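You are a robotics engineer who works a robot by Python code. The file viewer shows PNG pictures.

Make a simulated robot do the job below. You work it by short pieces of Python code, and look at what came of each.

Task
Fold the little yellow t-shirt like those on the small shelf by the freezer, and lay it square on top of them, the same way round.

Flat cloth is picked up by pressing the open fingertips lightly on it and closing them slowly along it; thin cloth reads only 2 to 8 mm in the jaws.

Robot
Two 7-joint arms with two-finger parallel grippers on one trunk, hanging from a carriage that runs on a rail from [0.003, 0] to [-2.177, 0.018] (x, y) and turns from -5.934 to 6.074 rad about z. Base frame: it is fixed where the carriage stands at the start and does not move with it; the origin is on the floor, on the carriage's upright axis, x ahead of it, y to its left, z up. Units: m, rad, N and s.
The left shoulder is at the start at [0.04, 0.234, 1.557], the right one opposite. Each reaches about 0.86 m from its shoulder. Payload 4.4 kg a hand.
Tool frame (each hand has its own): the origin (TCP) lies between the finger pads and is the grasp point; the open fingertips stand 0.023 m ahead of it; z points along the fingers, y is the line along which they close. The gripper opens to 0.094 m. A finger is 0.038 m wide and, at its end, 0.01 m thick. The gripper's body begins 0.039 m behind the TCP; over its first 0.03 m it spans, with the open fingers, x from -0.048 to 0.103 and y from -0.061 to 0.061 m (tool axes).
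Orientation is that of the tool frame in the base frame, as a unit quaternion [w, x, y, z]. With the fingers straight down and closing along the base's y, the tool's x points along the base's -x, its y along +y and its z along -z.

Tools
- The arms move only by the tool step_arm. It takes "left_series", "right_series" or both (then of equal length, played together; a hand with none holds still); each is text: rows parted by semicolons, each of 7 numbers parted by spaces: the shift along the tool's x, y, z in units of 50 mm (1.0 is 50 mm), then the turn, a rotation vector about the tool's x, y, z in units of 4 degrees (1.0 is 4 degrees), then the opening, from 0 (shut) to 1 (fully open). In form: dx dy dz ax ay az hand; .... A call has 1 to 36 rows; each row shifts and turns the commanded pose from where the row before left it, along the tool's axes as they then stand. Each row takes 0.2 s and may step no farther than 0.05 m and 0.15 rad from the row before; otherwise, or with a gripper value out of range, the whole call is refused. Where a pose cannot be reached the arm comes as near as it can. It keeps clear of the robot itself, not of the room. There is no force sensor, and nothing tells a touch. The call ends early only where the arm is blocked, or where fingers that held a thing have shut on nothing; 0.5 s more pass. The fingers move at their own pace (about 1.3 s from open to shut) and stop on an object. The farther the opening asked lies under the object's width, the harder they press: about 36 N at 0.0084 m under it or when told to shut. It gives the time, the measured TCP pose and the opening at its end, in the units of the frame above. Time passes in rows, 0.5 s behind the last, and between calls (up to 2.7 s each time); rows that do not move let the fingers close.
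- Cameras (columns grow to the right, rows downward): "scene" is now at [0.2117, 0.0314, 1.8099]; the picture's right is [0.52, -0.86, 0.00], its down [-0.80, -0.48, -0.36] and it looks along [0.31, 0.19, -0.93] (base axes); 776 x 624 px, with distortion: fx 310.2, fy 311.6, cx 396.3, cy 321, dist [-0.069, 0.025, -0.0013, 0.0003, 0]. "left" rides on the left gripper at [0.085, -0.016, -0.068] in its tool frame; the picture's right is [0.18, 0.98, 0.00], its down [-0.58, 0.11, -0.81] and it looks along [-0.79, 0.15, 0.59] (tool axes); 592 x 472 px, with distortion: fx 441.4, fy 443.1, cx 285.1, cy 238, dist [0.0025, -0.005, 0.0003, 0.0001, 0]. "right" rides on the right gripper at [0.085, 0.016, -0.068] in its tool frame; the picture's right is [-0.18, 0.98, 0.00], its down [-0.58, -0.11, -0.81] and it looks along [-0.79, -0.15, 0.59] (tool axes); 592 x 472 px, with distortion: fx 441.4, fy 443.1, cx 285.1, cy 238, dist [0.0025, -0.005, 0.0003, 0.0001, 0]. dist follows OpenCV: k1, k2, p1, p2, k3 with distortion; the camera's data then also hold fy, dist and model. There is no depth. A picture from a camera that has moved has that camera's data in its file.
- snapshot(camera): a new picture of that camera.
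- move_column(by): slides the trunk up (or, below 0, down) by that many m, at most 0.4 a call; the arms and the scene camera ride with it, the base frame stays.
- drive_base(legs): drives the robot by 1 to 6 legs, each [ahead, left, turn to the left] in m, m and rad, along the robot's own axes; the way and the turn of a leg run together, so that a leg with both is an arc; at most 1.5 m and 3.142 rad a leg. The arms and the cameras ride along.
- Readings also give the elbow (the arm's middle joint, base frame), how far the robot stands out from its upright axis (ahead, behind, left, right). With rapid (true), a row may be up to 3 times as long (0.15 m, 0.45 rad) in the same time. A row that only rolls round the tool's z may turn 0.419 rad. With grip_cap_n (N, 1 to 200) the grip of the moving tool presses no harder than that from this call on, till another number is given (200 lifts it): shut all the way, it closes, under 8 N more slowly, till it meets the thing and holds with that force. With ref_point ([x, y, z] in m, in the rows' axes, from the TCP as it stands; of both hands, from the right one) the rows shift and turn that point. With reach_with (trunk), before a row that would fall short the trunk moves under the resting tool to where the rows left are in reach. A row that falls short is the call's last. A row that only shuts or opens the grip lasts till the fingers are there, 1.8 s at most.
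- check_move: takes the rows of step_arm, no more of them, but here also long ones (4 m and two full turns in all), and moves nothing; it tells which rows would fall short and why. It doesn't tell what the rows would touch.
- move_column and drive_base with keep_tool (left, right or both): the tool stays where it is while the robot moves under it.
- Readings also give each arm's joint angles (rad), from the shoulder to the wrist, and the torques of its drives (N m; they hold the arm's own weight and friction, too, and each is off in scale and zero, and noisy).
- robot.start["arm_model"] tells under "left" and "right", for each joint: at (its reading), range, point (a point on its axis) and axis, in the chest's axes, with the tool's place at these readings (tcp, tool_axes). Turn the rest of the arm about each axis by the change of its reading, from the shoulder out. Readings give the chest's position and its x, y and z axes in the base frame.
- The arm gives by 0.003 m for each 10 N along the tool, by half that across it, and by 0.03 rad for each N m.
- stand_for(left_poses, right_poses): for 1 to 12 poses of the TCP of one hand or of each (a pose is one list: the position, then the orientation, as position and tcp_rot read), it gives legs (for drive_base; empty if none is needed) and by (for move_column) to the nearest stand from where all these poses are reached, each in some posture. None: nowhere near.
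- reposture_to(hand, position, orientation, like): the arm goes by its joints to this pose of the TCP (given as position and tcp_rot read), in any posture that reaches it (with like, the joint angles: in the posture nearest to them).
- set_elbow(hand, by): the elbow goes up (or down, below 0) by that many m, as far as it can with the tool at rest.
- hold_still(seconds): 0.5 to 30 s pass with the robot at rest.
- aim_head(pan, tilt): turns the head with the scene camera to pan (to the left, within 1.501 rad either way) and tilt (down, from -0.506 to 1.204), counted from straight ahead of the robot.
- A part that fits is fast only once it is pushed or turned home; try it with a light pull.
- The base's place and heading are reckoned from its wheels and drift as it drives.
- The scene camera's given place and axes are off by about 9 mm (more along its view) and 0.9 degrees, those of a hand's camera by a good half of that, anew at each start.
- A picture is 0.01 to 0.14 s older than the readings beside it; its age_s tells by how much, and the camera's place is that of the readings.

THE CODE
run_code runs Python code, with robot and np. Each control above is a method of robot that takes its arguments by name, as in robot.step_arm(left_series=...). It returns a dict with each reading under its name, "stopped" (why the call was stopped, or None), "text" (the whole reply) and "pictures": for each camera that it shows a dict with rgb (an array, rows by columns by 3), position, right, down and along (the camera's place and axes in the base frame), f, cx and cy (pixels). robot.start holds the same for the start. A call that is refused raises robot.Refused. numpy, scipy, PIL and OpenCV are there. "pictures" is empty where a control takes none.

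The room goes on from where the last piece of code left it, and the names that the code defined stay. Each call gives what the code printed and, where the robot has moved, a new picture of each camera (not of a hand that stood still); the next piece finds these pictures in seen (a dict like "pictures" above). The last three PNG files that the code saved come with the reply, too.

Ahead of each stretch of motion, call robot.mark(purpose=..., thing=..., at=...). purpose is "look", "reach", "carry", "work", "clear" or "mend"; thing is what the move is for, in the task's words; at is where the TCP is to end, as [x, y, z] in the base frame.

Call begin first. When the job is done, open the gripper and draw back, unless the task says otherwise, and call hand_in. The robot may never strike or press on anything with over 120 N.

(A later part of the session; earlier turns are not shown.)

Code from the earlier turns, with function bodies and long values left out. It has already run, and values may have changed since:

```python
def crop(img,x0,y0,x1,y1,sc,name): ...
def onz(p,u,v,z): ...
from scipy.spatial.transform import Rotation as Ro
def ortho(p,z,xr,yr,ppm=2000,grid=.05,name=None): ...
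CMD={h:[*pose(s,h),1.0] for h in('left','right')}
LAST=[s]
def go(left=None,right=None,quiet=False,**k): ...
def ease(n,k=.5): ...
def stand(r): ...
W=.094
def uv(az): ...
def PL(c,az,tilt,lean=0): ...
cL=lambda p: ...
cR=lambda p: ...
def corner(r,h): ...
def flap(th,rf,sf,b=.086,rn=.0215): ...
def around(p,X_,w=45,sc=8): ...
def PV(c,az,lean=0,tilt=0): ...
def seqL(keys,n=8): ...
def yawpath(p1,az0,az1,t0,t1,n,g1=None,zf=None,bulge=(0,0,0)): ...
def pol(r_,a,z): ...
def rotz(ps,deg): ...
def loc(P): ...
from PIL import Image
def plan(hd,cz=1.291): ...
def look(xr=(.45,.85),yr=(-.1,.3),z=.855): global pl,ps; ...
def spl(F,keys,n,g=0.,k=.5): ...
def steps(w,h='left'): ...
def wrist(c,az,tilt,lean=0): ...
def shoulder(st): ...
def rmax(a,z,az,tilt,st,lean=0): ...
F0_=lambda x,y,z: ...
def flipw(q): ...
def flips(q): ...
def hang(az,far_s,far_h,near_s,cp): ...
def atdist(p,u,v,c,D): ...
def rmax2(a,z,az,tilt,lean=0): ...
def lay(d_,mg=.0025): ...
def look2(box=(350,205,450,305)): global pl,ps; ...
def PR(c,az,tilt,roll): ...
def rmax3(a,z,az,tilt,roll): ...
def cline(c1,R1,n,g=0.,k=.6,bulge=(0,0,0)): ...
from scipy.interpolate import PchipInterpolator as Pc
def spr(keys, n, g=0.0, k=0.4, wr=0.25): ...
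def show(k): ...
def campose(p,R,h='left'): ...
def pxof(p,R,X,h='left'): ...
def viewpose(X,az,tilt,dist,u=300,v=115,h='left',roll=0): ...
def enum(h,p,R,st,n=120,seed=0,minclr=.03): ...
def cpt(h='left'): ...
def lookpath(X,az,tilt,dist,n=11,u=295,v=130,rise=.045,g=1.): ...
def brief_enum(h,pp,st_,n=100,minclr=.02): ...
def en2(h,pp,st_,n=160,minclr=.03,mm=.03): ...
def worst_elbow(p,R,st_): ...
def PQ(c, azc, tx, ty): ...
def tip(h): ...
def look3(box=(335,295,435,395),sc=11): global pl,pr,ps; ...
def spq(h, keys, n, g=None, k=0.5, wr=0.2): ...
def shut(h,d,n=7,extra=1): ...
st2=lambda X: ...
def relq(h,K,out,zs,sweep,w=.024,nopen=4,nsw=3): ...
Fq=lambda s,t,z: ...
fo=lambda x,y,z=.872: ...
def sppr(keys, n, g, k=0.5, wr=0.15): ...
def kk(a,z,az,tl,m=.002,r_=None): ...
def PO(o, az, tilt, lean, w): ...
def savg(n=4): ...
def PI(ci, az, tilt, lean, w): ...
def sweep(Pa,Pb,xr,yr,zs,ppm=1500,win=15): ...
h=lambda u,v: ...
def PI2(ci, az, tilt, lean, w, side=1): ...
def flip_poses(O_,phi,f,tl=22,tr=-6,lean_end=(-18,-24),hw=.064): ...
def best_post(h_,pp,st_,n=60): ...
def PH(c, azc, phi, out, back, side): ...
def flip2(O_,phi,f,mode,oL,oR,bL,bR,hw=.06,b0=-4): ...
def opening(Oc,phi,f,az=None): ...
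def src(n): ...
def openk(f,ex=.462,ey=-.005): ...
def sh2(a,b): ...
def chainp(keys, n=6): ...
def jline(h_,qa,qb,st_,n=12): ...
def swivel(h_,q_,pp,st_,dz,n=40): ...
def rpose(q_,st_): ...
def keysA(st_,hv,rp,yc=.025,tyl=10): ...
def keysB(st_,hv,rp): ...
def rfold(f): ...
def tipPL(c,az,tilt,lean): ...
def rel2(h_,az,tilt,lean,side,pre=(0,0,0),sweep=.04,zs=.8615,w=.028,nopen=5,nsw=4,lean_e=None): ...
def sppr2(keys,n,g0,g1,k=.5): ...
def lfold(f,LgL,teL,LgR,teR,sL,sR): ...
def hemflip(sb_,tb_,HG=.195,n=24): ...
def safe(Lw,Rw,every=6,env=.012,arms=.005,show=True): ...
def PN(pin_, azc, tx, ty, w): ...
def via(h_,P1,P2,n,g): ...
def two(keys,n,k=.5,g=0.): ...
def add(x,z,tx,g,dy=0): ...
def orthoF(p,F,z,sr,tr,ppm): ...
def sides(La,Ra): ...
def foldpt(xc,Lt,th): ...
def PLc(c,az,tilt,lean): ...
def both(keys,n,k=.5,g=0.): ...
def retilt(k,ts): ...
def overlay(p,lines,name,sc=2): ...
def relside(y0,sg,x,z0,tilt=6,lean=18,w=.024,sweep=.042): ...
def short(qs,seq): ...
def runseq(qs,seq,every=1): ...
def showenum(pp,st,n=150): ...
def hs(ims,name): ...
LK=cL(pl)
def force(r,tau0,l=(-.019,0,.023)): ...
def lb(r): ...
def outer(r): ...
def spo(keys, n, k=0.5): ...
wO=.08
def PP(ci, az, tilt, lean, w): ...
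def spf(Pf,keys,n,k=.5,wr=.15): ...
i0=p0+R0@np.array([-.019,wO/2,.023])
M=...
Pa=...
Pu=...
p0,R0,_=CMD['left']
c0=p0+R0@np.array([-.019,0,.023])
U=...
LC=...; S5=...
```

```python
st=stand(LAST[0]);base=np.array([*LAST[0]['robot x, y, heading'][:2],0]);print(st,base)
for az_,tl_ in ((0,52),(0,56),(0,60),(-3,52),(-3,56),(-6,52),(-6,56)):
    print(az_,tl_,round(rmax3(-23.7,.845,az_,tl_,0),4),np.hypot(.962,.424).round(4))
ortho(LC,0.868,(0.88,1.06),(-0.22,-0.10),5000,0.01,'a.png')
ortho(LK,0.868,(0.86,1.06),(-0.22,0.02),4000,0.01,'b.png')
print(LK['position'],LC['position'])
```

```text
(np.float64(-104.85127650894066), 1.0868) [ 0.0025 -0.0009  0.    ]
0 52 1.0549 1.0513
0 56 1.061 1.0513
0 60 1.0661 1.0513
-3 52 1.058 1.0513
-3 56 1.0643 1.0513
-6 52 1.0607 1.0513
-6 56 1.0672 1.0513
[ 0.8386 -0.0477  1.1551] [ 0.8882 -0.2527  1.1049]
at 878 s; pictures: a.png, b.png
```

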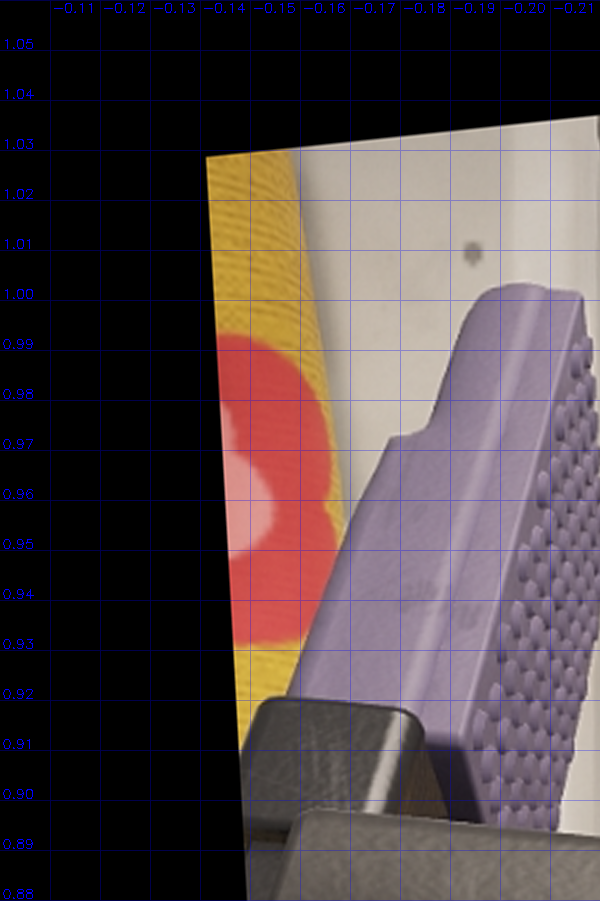

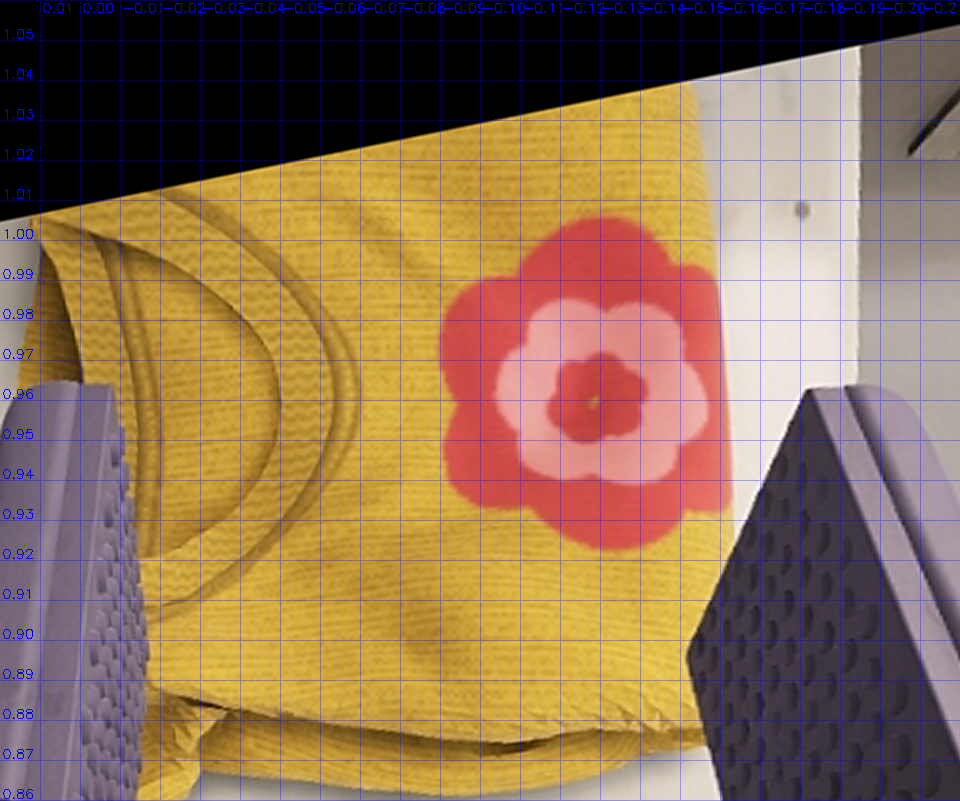

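```python
def PIw(ci,az,tilt,lean,w): return (*PI(ci,az,tilt,lean,w),w/W)
p0,R0,_=CMD['left'];i0=p0+R0@np.array([-.019,-wO/2,.023]);print(i0)
w0=.042;ci=np.array([.963,-.138,.8555])
D=spf(PIw,[(*i0,-6,59,0,wO),(.948,-.165,.925,-2,53,2,.052),(.962,-.139,.888,0,50,4,w0),(*ci,0,50,4,w0)],11)
D+=[D[-1]]
for p,R,g in D[-2:]: print([(p+R@np.array(l)).round(4) for l in ([-.019,g*W/2,.023],[-.019,-g*W/2,.023],[-.048,.061,-.039],[-.048,0,-.039])])
if safe(D,None,every=4):
    r=go(D,quiet=True);lb(r)
    pl=robot.snapshot(camera='left')['pictures']['left'];Image.fromarray(pl['rgb']).resize((1184,944)).save('l.png')
```

```text
[ 0.9192 -0.2352  0.965 ]
[array([ 0.963 , -0.1799,  0.8526]), array([ 0.963 , -0.138 ,  0.8555]), array([ 0.8969, -0.221 ,  0.8674]), array([ 0.8969, -0.1602,  0.8716])]
[array([ 0.963 , -0.1799,  0.8526]), array([ 0.963 , -0.138 ,  0.8555]), array([ 0.8969, -0.221 ,  0.8674]), array([ 0.8969, -0.1602,  0.8716])]
0       err 0.000 0.000 arms 0.345 L table 0.125 R table 0.066 elb [0.57 0.   1.14] [-0.56 -0.17  1.03] [ 1.3  2.2 -1.6  1.4  0.8 -0.9 -1.7] [ 1.3  0.9 -1.4  2.1  1.1 -1.4 -2.2]
4       err 0.000 0.000 arms 0.345 L lid 0.120 R table 0.066 elb [0.57 0.01 1.14] [-0.56 -0.17  1.03] [ 1.3  2.2 -1.7  1.3  0.9 -0.8 -1.8] [ 1.3  0.9 -1.4  2.1  1.1 -1.4 -2.2]
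8       err 0.000 0.000 arms 0.345 L lid 0.065 R table 0.066 elb [0.58 0.   1.12] [-0.56 -0.17  1.03] [ 1.4  2.2 -1.9  1.1  1.  -0.7 -1.9] [ 1.3  0.9 -1.4  2.1  1.1 -1.4 -2.2]
11      err 0.000 0.000 arms 0.345 L lid 0.042 R table 0.066 elb [ 0.58 -0.    1.1 ] [-0.56 -0.17  1.03] [ 1.4  2.2 -1.9  1.1  0.9 -0.7 -1.9] [ 1.3  0.9 -1.4  2.1  1.1 -1.4 -2.2]
worst [0.0002 0.    ] [0.3447 0.0423 0.0655]
check: every row is in reach
OK
 None corner [ 0.9641 -0.1579  0.8554] dev [0.9 0.9 1.3] rot [ 0.21 -0.37  0.18] w 0.0426 q [ 1.41  2.18 -1.94  1.11  0.94 -0.69 -1.87] tau [-11.52, 2.87, 7.65, -2.79, 0.0, 0.02, 0.01] chest 1.0851
at 880 s; pictures: scene, left, l.png
```

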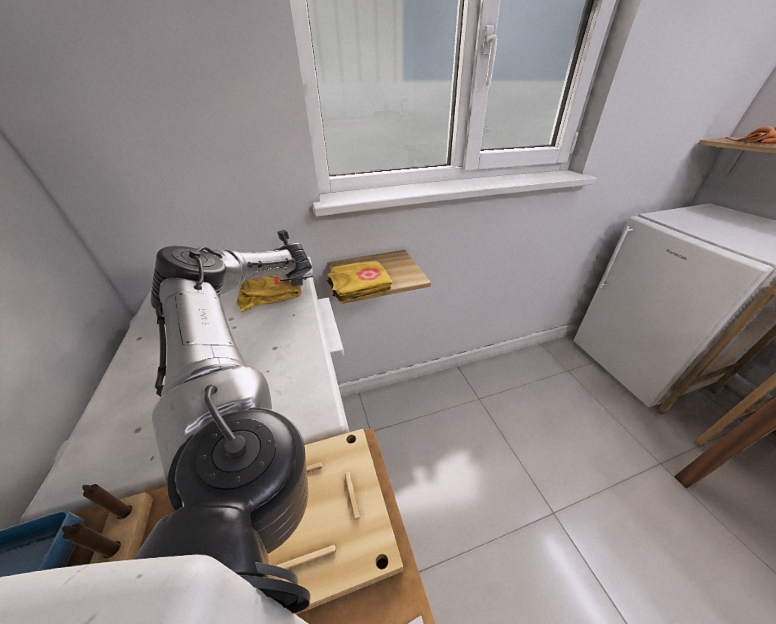

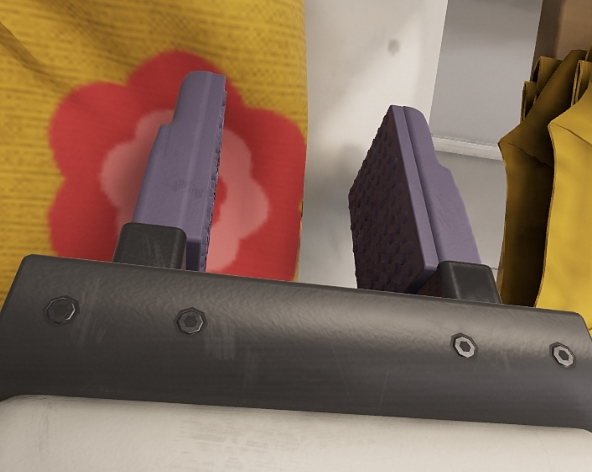

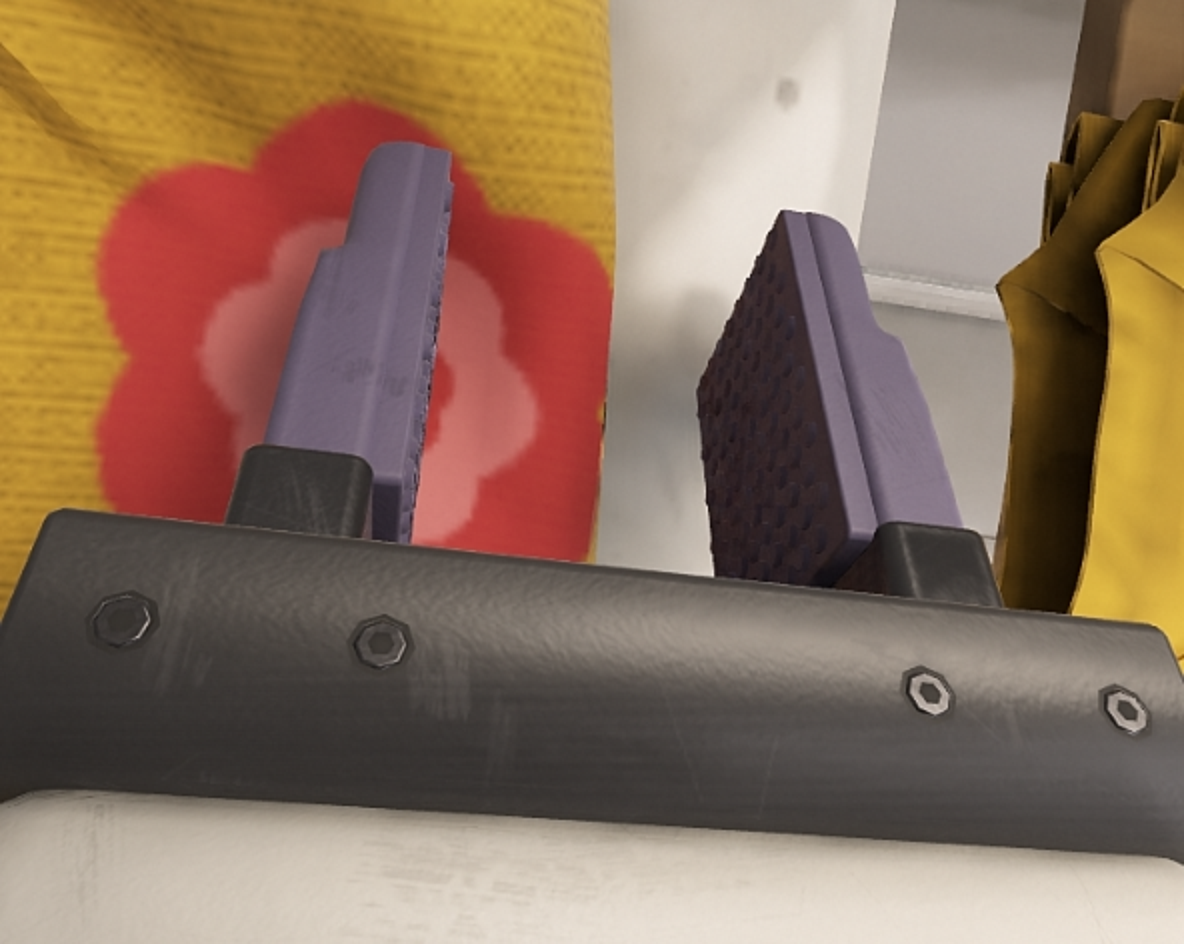

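```python
ci2=ci+np.array([0,0,-.001]);n=7;Pn=[]
for i in range(1,n+3):
    fs=np.clip((i-1)/(n-1),0,1);w_=w0+(.006-w0)*fs
    Pn.append((*PI(ci2,0,50,4*(1-.5*fs),w_),w0/W*max(0,1-i/n)))
if safe(Pn,None,show=False):
    r=go(Pn,quiet=True,grip_cap_n=18);lb(r)
    pl=robot.snapshot(camera='left')['pictures']['left'];Image.fromarray(pl['rgb']).resize((1184,944)).save('l.png')
    S6=savg();crop(S6['rgb'],225,230,405,330,6,'c.png')
```

```text
worst [0.0001 0.    ] [0.3447 0.0413 0.0644]
check: every row is in reach
OK
 None corner [ 0.9642 -0.1411  0.8566] dev [0.9 0.  2.2] rot [-0.2  -0.57  0.2 ] w 0.0042 q [ 1.42  2.22 -1.94  1.13  0.94 -0.65 -1.87] tau [-11.18, 2.98, 5.46, -1.97, 0.15, -0.38, -0.04] chest 1.085
at 883 s; pictures: scene, left, l.png, c.png
```

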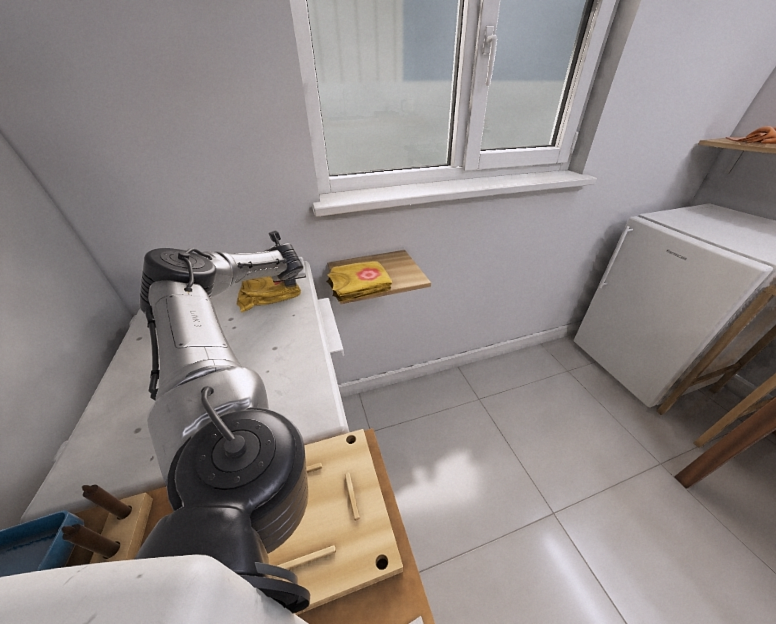

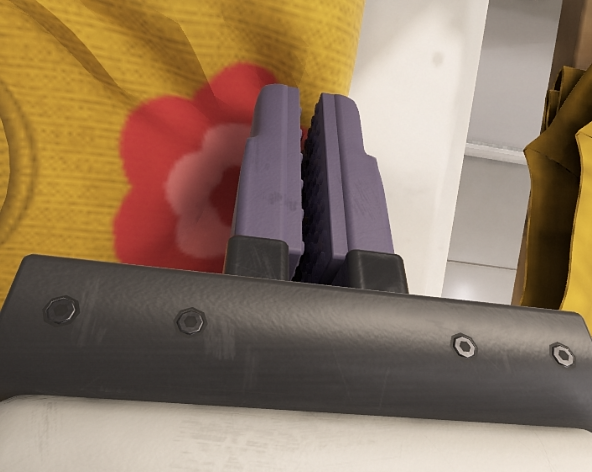

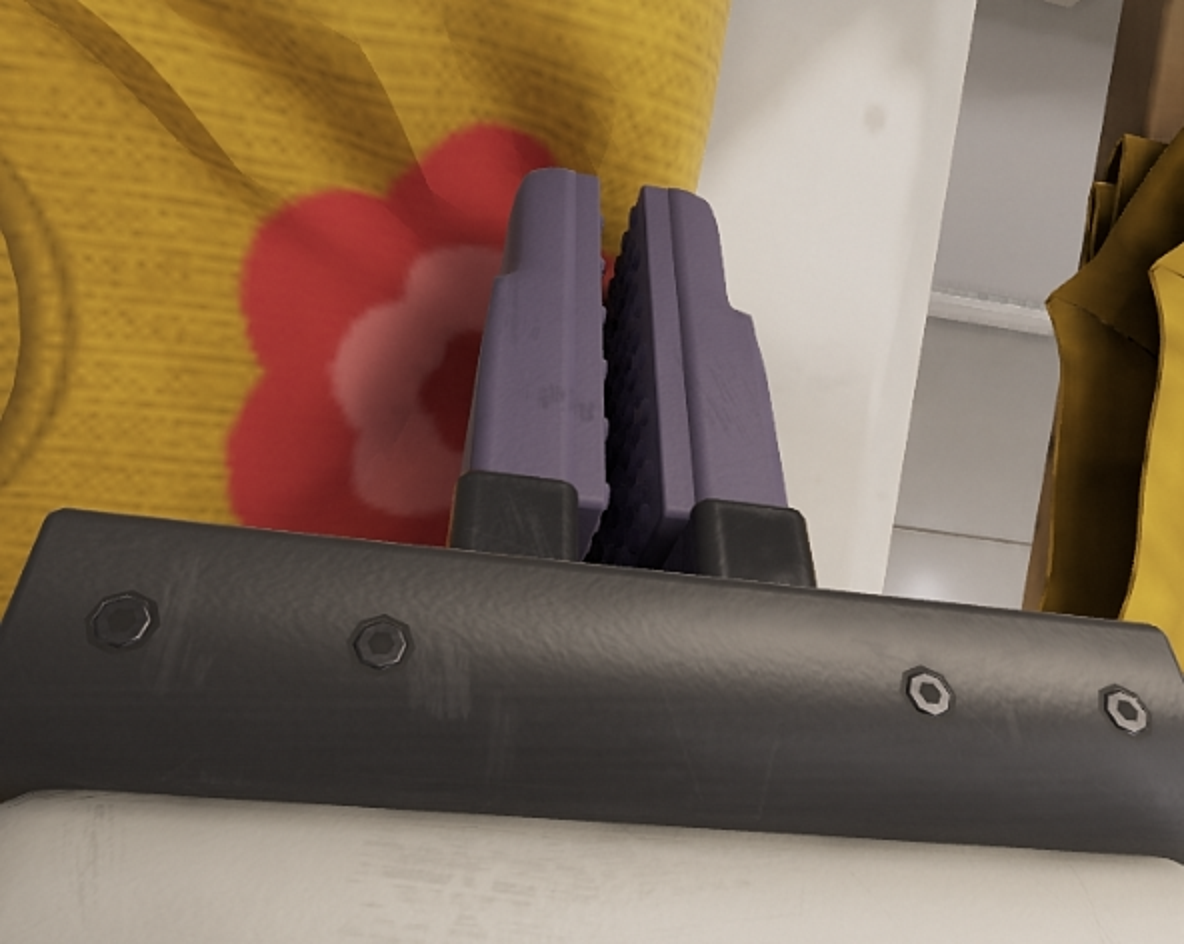

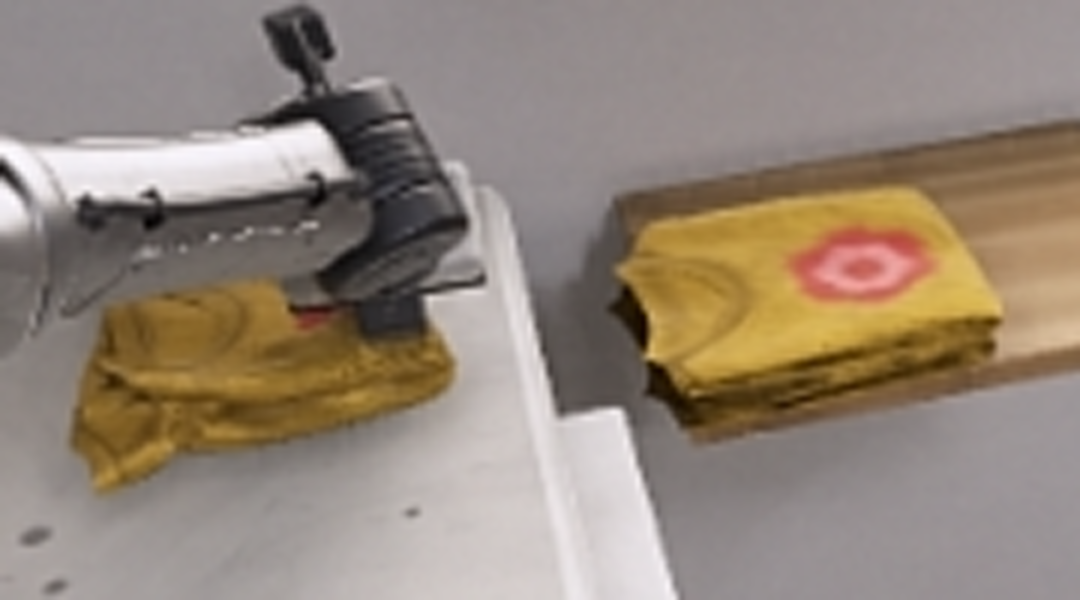

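```python
c0=cpt();print(c0)
B1=sppr([(*c0,0,50,2),(.963,-.165,.866,0,50,1),(.963,-.215,.873,0,51,0),(.963,-.285,.873,0,52,0)],11,0.)
if safe(B1,None,show=False):
    robot.mark(purpose='carry',thing='little yellow t-shirt',at=[round(float(v),3) for v in PL((.962,-.424,.847),-1,55,0)[0]])
    r=go(B1,quiet=True);lb(r)
    pl=robot.snapshot(camera='left')['pictures']['left'];Image.fromarray(pl['rgb']).resize((1184,944)).save('l.png')
    S6=savg();crop(S6['rgb'],245,230,425,330,6,'c.png')
```

```text
[ 0.963  -0.141   0.8544]
worst [0.0002 0.    ] [0.3447 0.0485 0.0643]
check: every row is in reach
OK
 None corner [ 0.9639 -0.2836  0.8727] dev [ 0.9  1.5 -0.3] rot [-0.2   0.05  0.16] w 0.0042 q [ 1.39  1.96 -1.85  0.99  0.94 -0.77 -1.79] tau [-5.36, 3.79, 9.49, -3.24, -0.45, 0.36, -0.03] chest 1.085
at 886 s; pictures: scene, left, l.png, c.png
```

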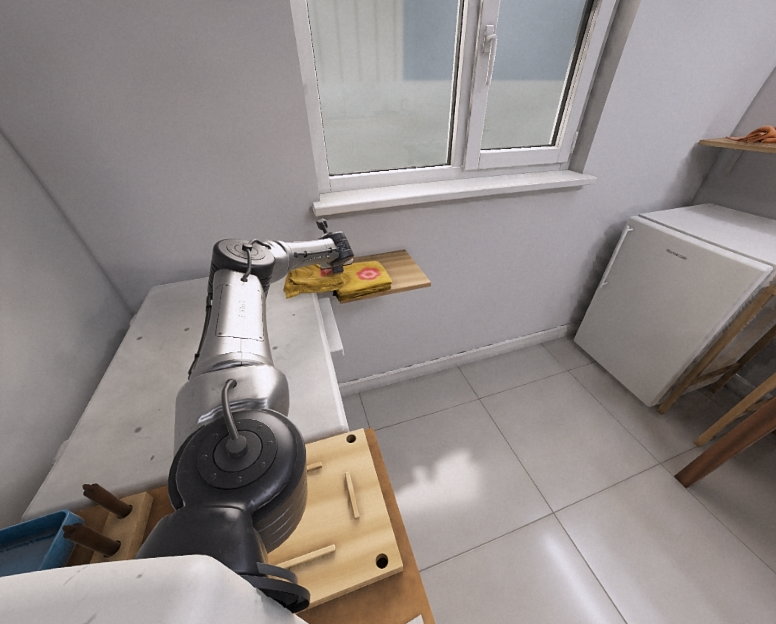

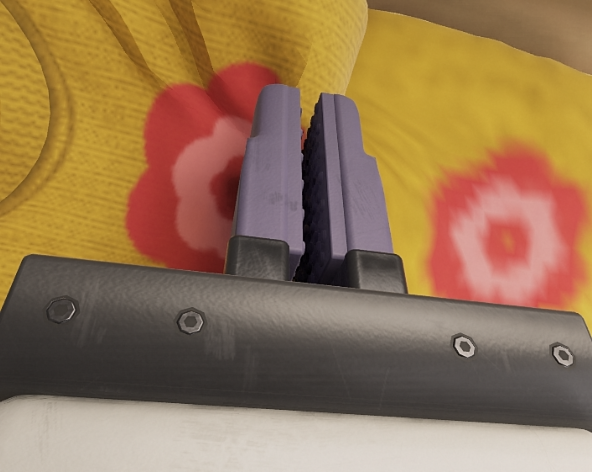

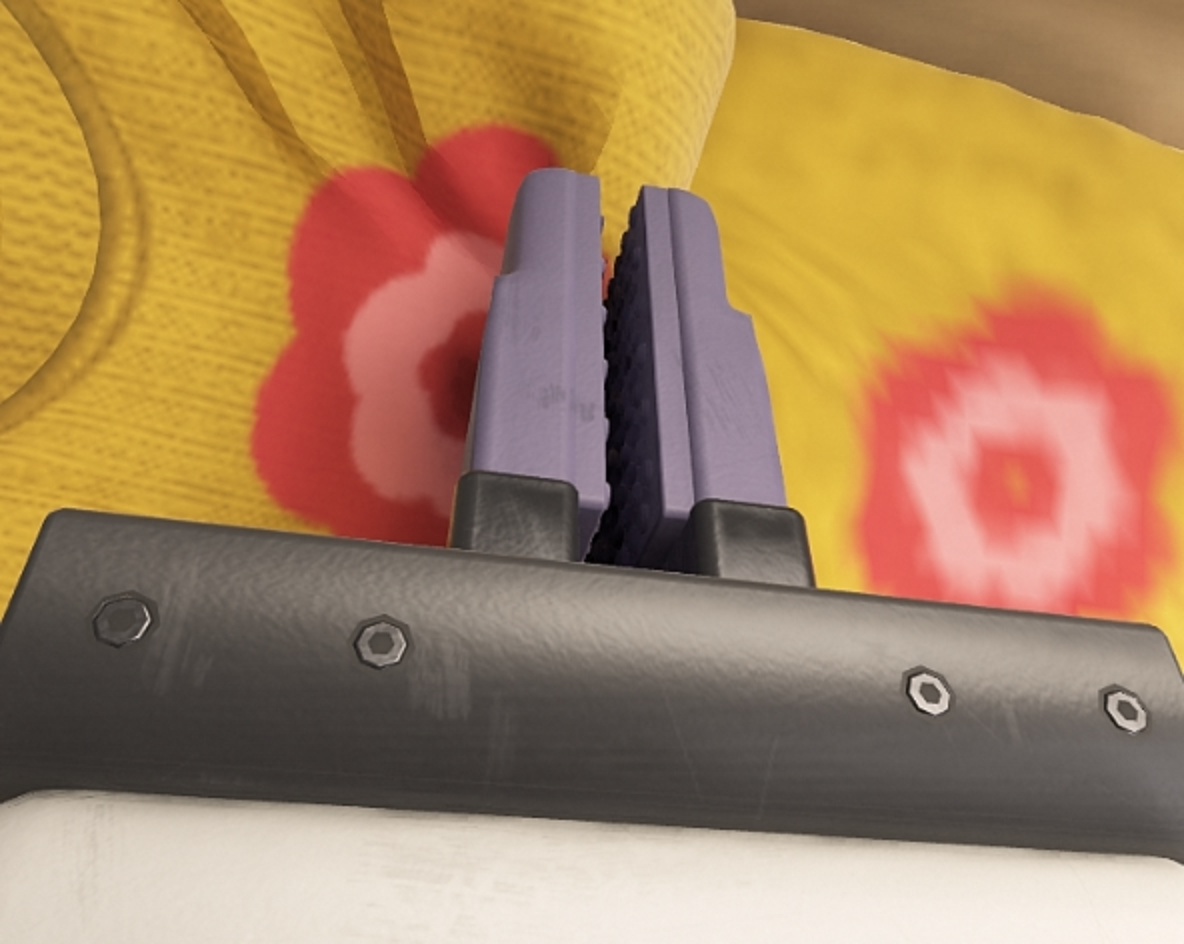

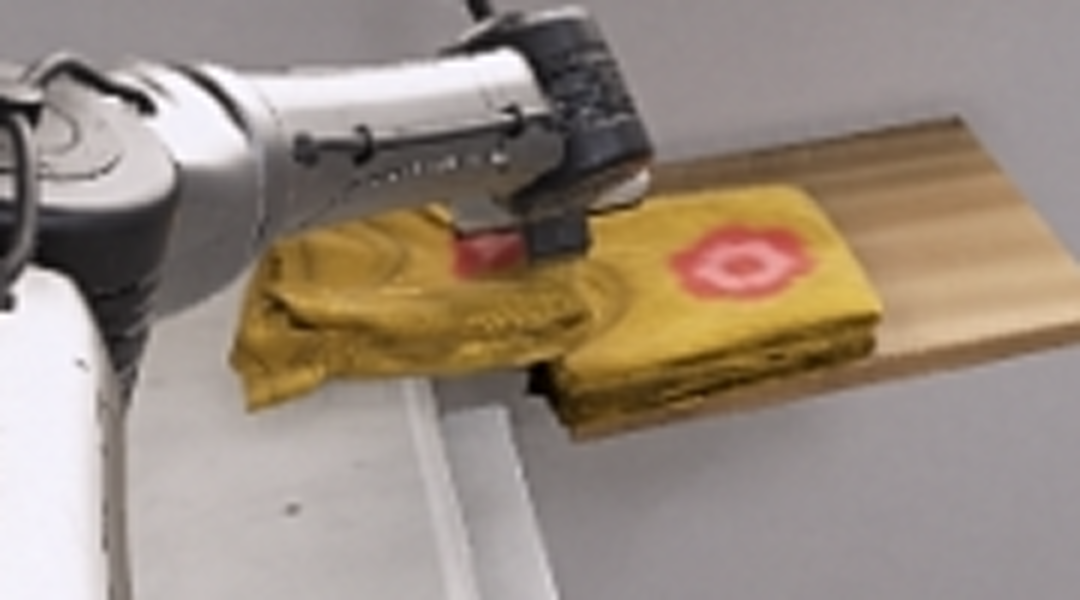

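```python
c0=cpt()
B2=sppr([(*c0,0,52,0),(.963,-.32,.861,0,53,0),(.963,-.37,.853,0,54,0),(.963,-.423,.848,0,55,0)],9,0.,k=.35)
if safe(B2,None,show=False):
    r=go(B2,quiet=True);lb(r)
    pl=robot.snapshot(camera='left')['pictures']['left'];Image.fromarray(pl['rgb']).resize((1184,944)).save('l.png')
    S6=savg();crop(S6['rgb'],300,230,440,320,8,'c.png')
    ortho(cL(pl),0.84,(0.86,1.08),(-0.52,-0.28),3500,0.02,'a.png')
```

```text
worst [0.0002 0.    ] [0.3447 0.0708 0.0648]
check: every row is in reach
OK
 None corner [ 0.9651 -0.4211  0.849 ] dev [2.  1.8 0.9] rot [ 0.1  -0.13  0.31] w 0.0042 q [ 1.27  1.47 -2.06  0.42  1.33 -0.66 -1.86] tau [6.44, 4.35, 3.74, -5.31, -0.1, 0.72, 0.09] chest 1.085
at 889 s; pictures: scene, left, l.png, c.png, a.png
```

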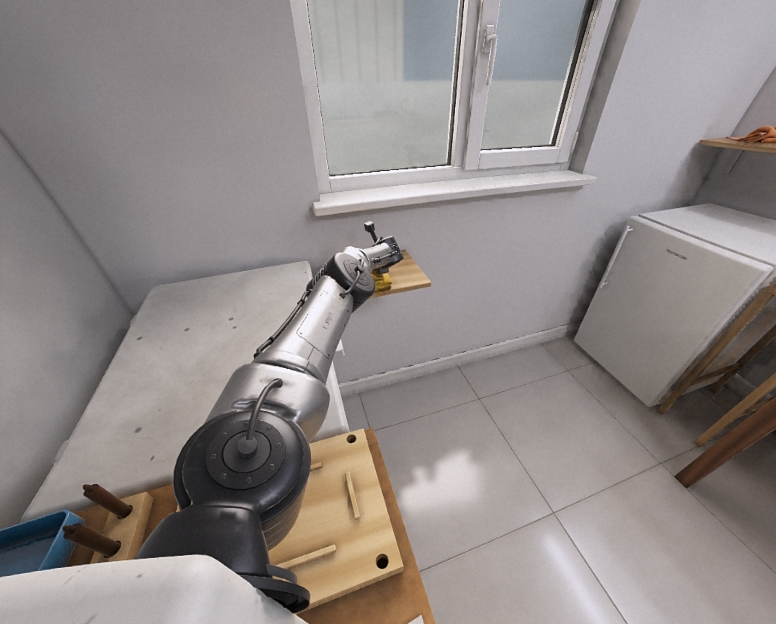

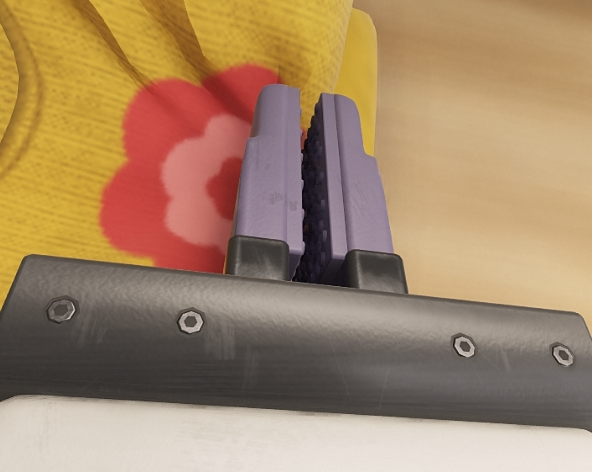

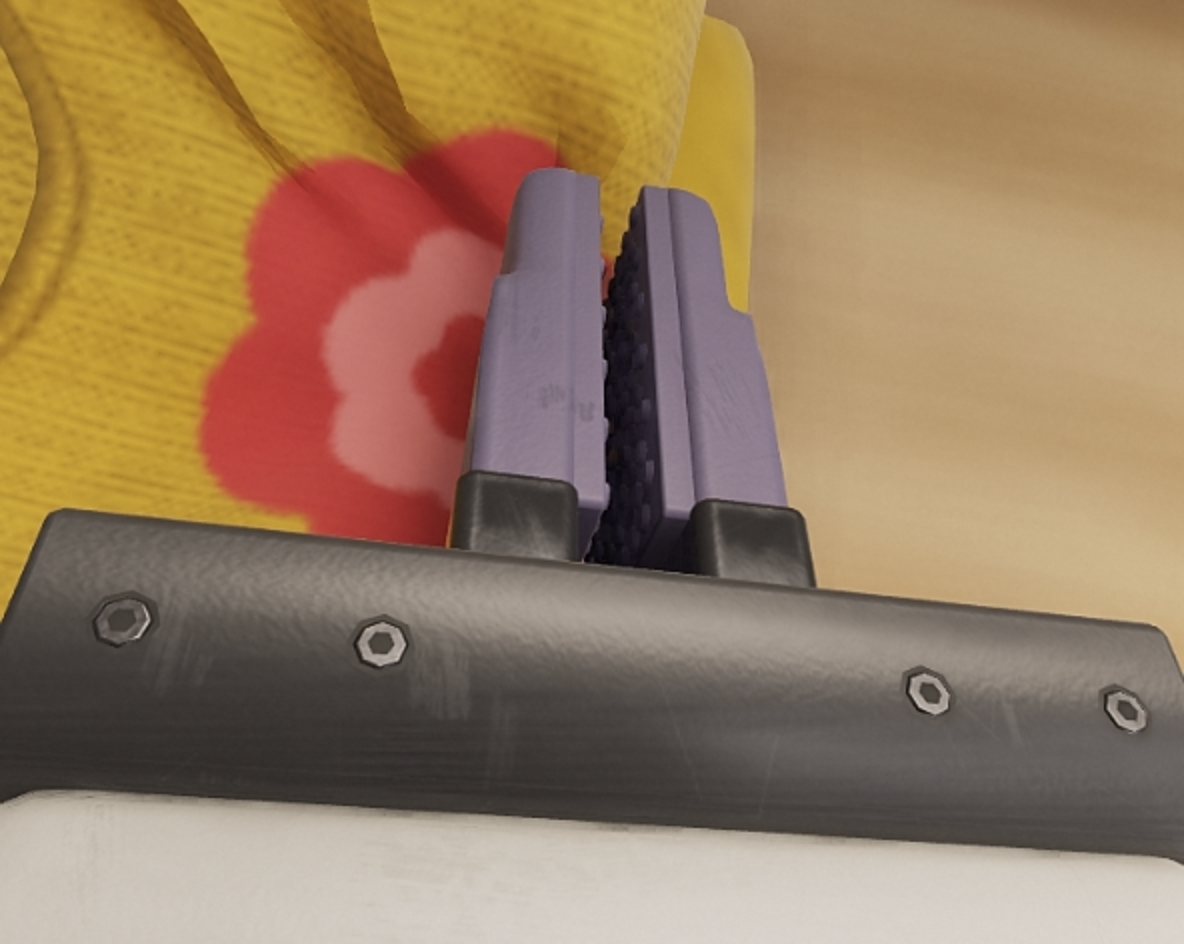

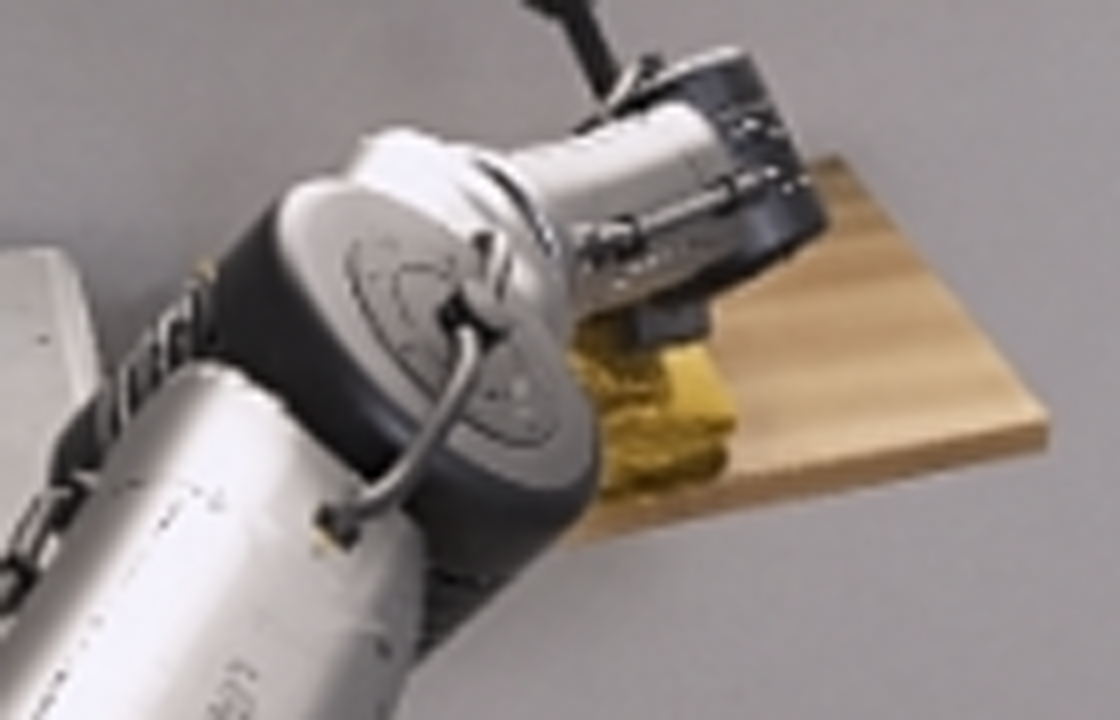

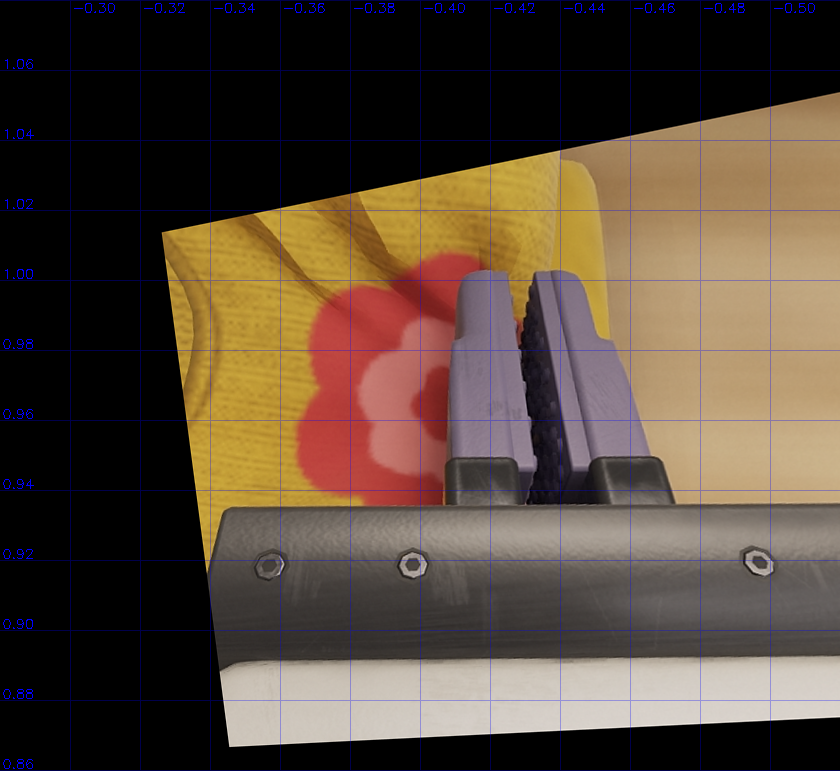

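```python
LD=cL(pl);print(LD['position'])
for z in (.85,.856,.862):
    print(z,'collar apex',onz(LD,*h(88,185),z).round(4),'notch',onz(LD,*h(252,325),z).round(4),'centre',onz(LD,*h(470,375),z-.006).round(4))
ortho(LD,0.857,(0.90,1.06),(-0.47,-0.31),5500,0.02,'a.png')
```

```text
[ 0.9457 -0.4043  0.9908]
0.85 collar apex [ 0.984  -0.3469  0.85  ] notch [ 0.9668 -0.3729  0.85  ] centre [ 0.9647 -0.4069  0.844 ]
0.856 collar apex [ 0.9824 -0.3494  0.856 ] notch [ 0.9659 -0.3743  0.856 ] centre [ 0.9639 -0.4068  0.85  ]
0.862 collar apex [ 0.9808 -0.3518  0.862 ] notch [ 0.965  -0.3756  0.862 ] centre [ 0.9631 -0.4067  0.856 ]
at 889 s; pictures: a.png
```

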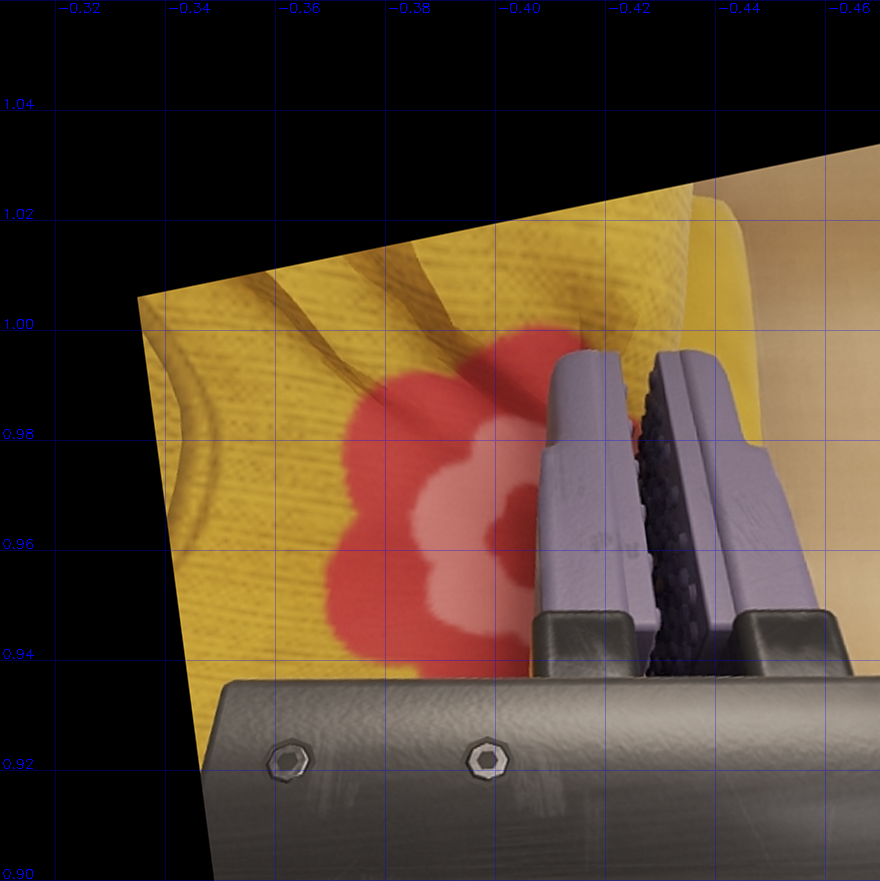

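```python
c0=cpt()
for az_,tl_ in ((8,55),(10,57),(12,58),(14,60)): print(az_,tl_,round(rmax3(-23.8,.855,az_,tl_,0),4),np.hypot(.957,.421).round(4))
B3=sppr([(*c0,0,55,0),(.960,-.422,.855,5,56,0),(.957,-.421,.855,11,57,0)],6,0.)
if safe(B3,None,every=2):
    r=go(B3,quiet=True);lb(r)
    pl=robot.snapshot(camera='left')['pictures']['left'];LD=cL(pl)
    ortho(LD,0.859,(0.90,1.06),(-0.47,-0.29),5000,0.02,'a.png')
```

```text
8 55 1.0503 1.0455
10 57 1.0496 1.0455
12 58 1.0473 1.0455
14 60 1.0456 1.0455
0       err 0.000 0.000 arms 0.345 L table 0.110 R table 0.065 elb [ 0.56 -0.25  1.05] [-0.56 -0.17  1.03] [ 1.3  1.5 -2.1  0.4  1.3 -0.7 -1.8] [ 1.3  0.9 -1.4  2.1  1.1 -1.4 -2.2]
2       err 0.000 0.000 arms 0.345 L table 0.109 R table 0.065 elb [ 0.56 -0.25  1.05] [-0.56 -0.17  1.03] [ 1.3  1.5 -2.1  0.4  1.2 -0.7 -1.8] [ 1.3  0.9 -1.4  2.1  1.1 -1.4 -2.2]
4       err 0.000 0.000 arms 0.345 L table 0.101 R table 0.065 elb [ 0.55 -0.27  1.04] [-0.56 -0.17  1.03] [ 1.2  1.4 -2.1  0.3  1.3 -0.8 -1.8] [ 1.3  0.9 -1.4  2.1  1.1 -1.4 -2.2]
5       err 0.000 0.000 arms 0.345 L table 0.096 R table 0.065 elb [ 0.54 -0.28  1.03] [-0.56 -0.17  1.03] [ 1.2  1.4 -2.   0.2  1.4 -0.8 -1.8] [ 1.3  0.9 -1.4  2.1  1.1 -1.4 -2.2]
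worst [0.0002 0.    ] [0.3447 0.0955 0.0648]
check: every row is in reach
OK
 None corner [ 0.9576 -0.4198  0.8552] dev [0.7 1.2 0.2] rot [-0.04  0.21  0.1 ] w 0.0039 q [ 1.11  1.34 -1.92  0.18  1.37 -0.8  -1.84] tau [9.21, 8.65, 0.54, -7.61, -0.43, 0.19, 0.02] chest 1.0851
at 891 s; pictures: scene, left, a.png
```

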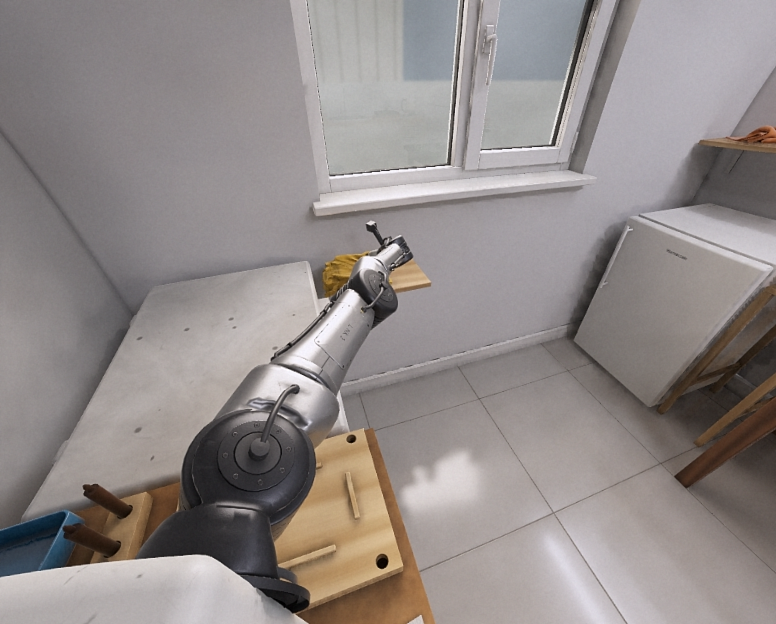

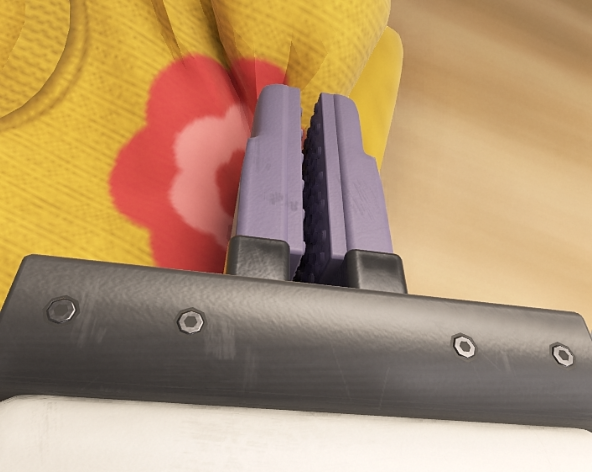

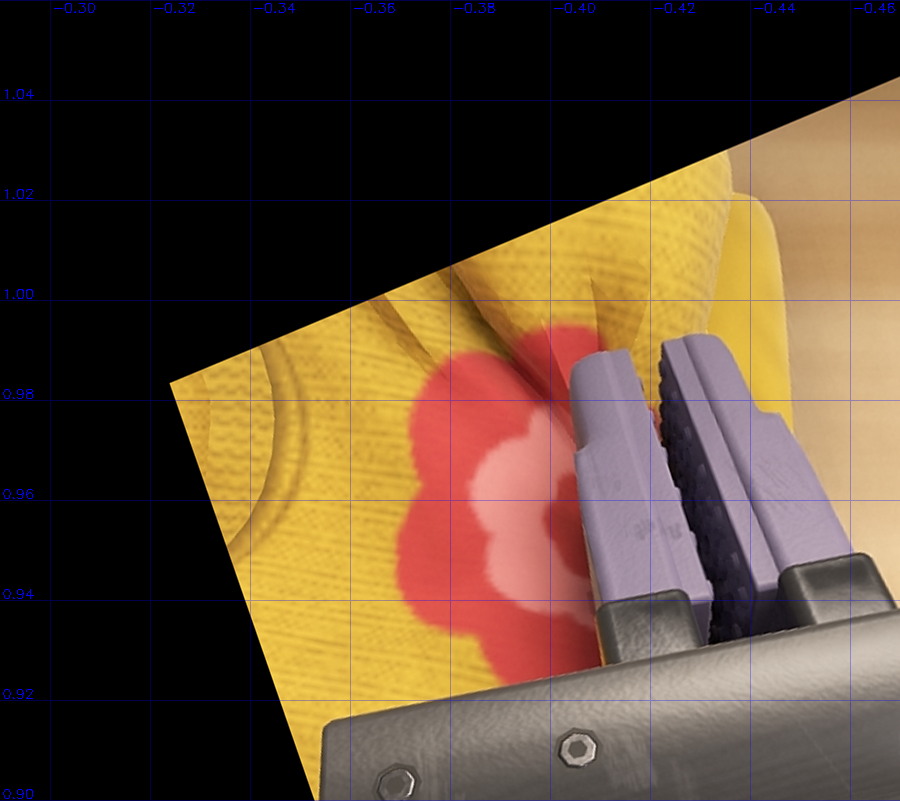

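```python
S6=savg(6);crop(S6['rgb'],305,238,385,308,13,'c.png')
a=ortho(S6,0.86,(0.80,1.12),(-0.42,-0.18),2500,0.02);b=ortho(S5,0.86,(0.80,1.12),(-0.42,-0.18),2500,0.02);hs([a,b],'a.png')
```

```text
at 891 s; pictures: c.png, a.png
```

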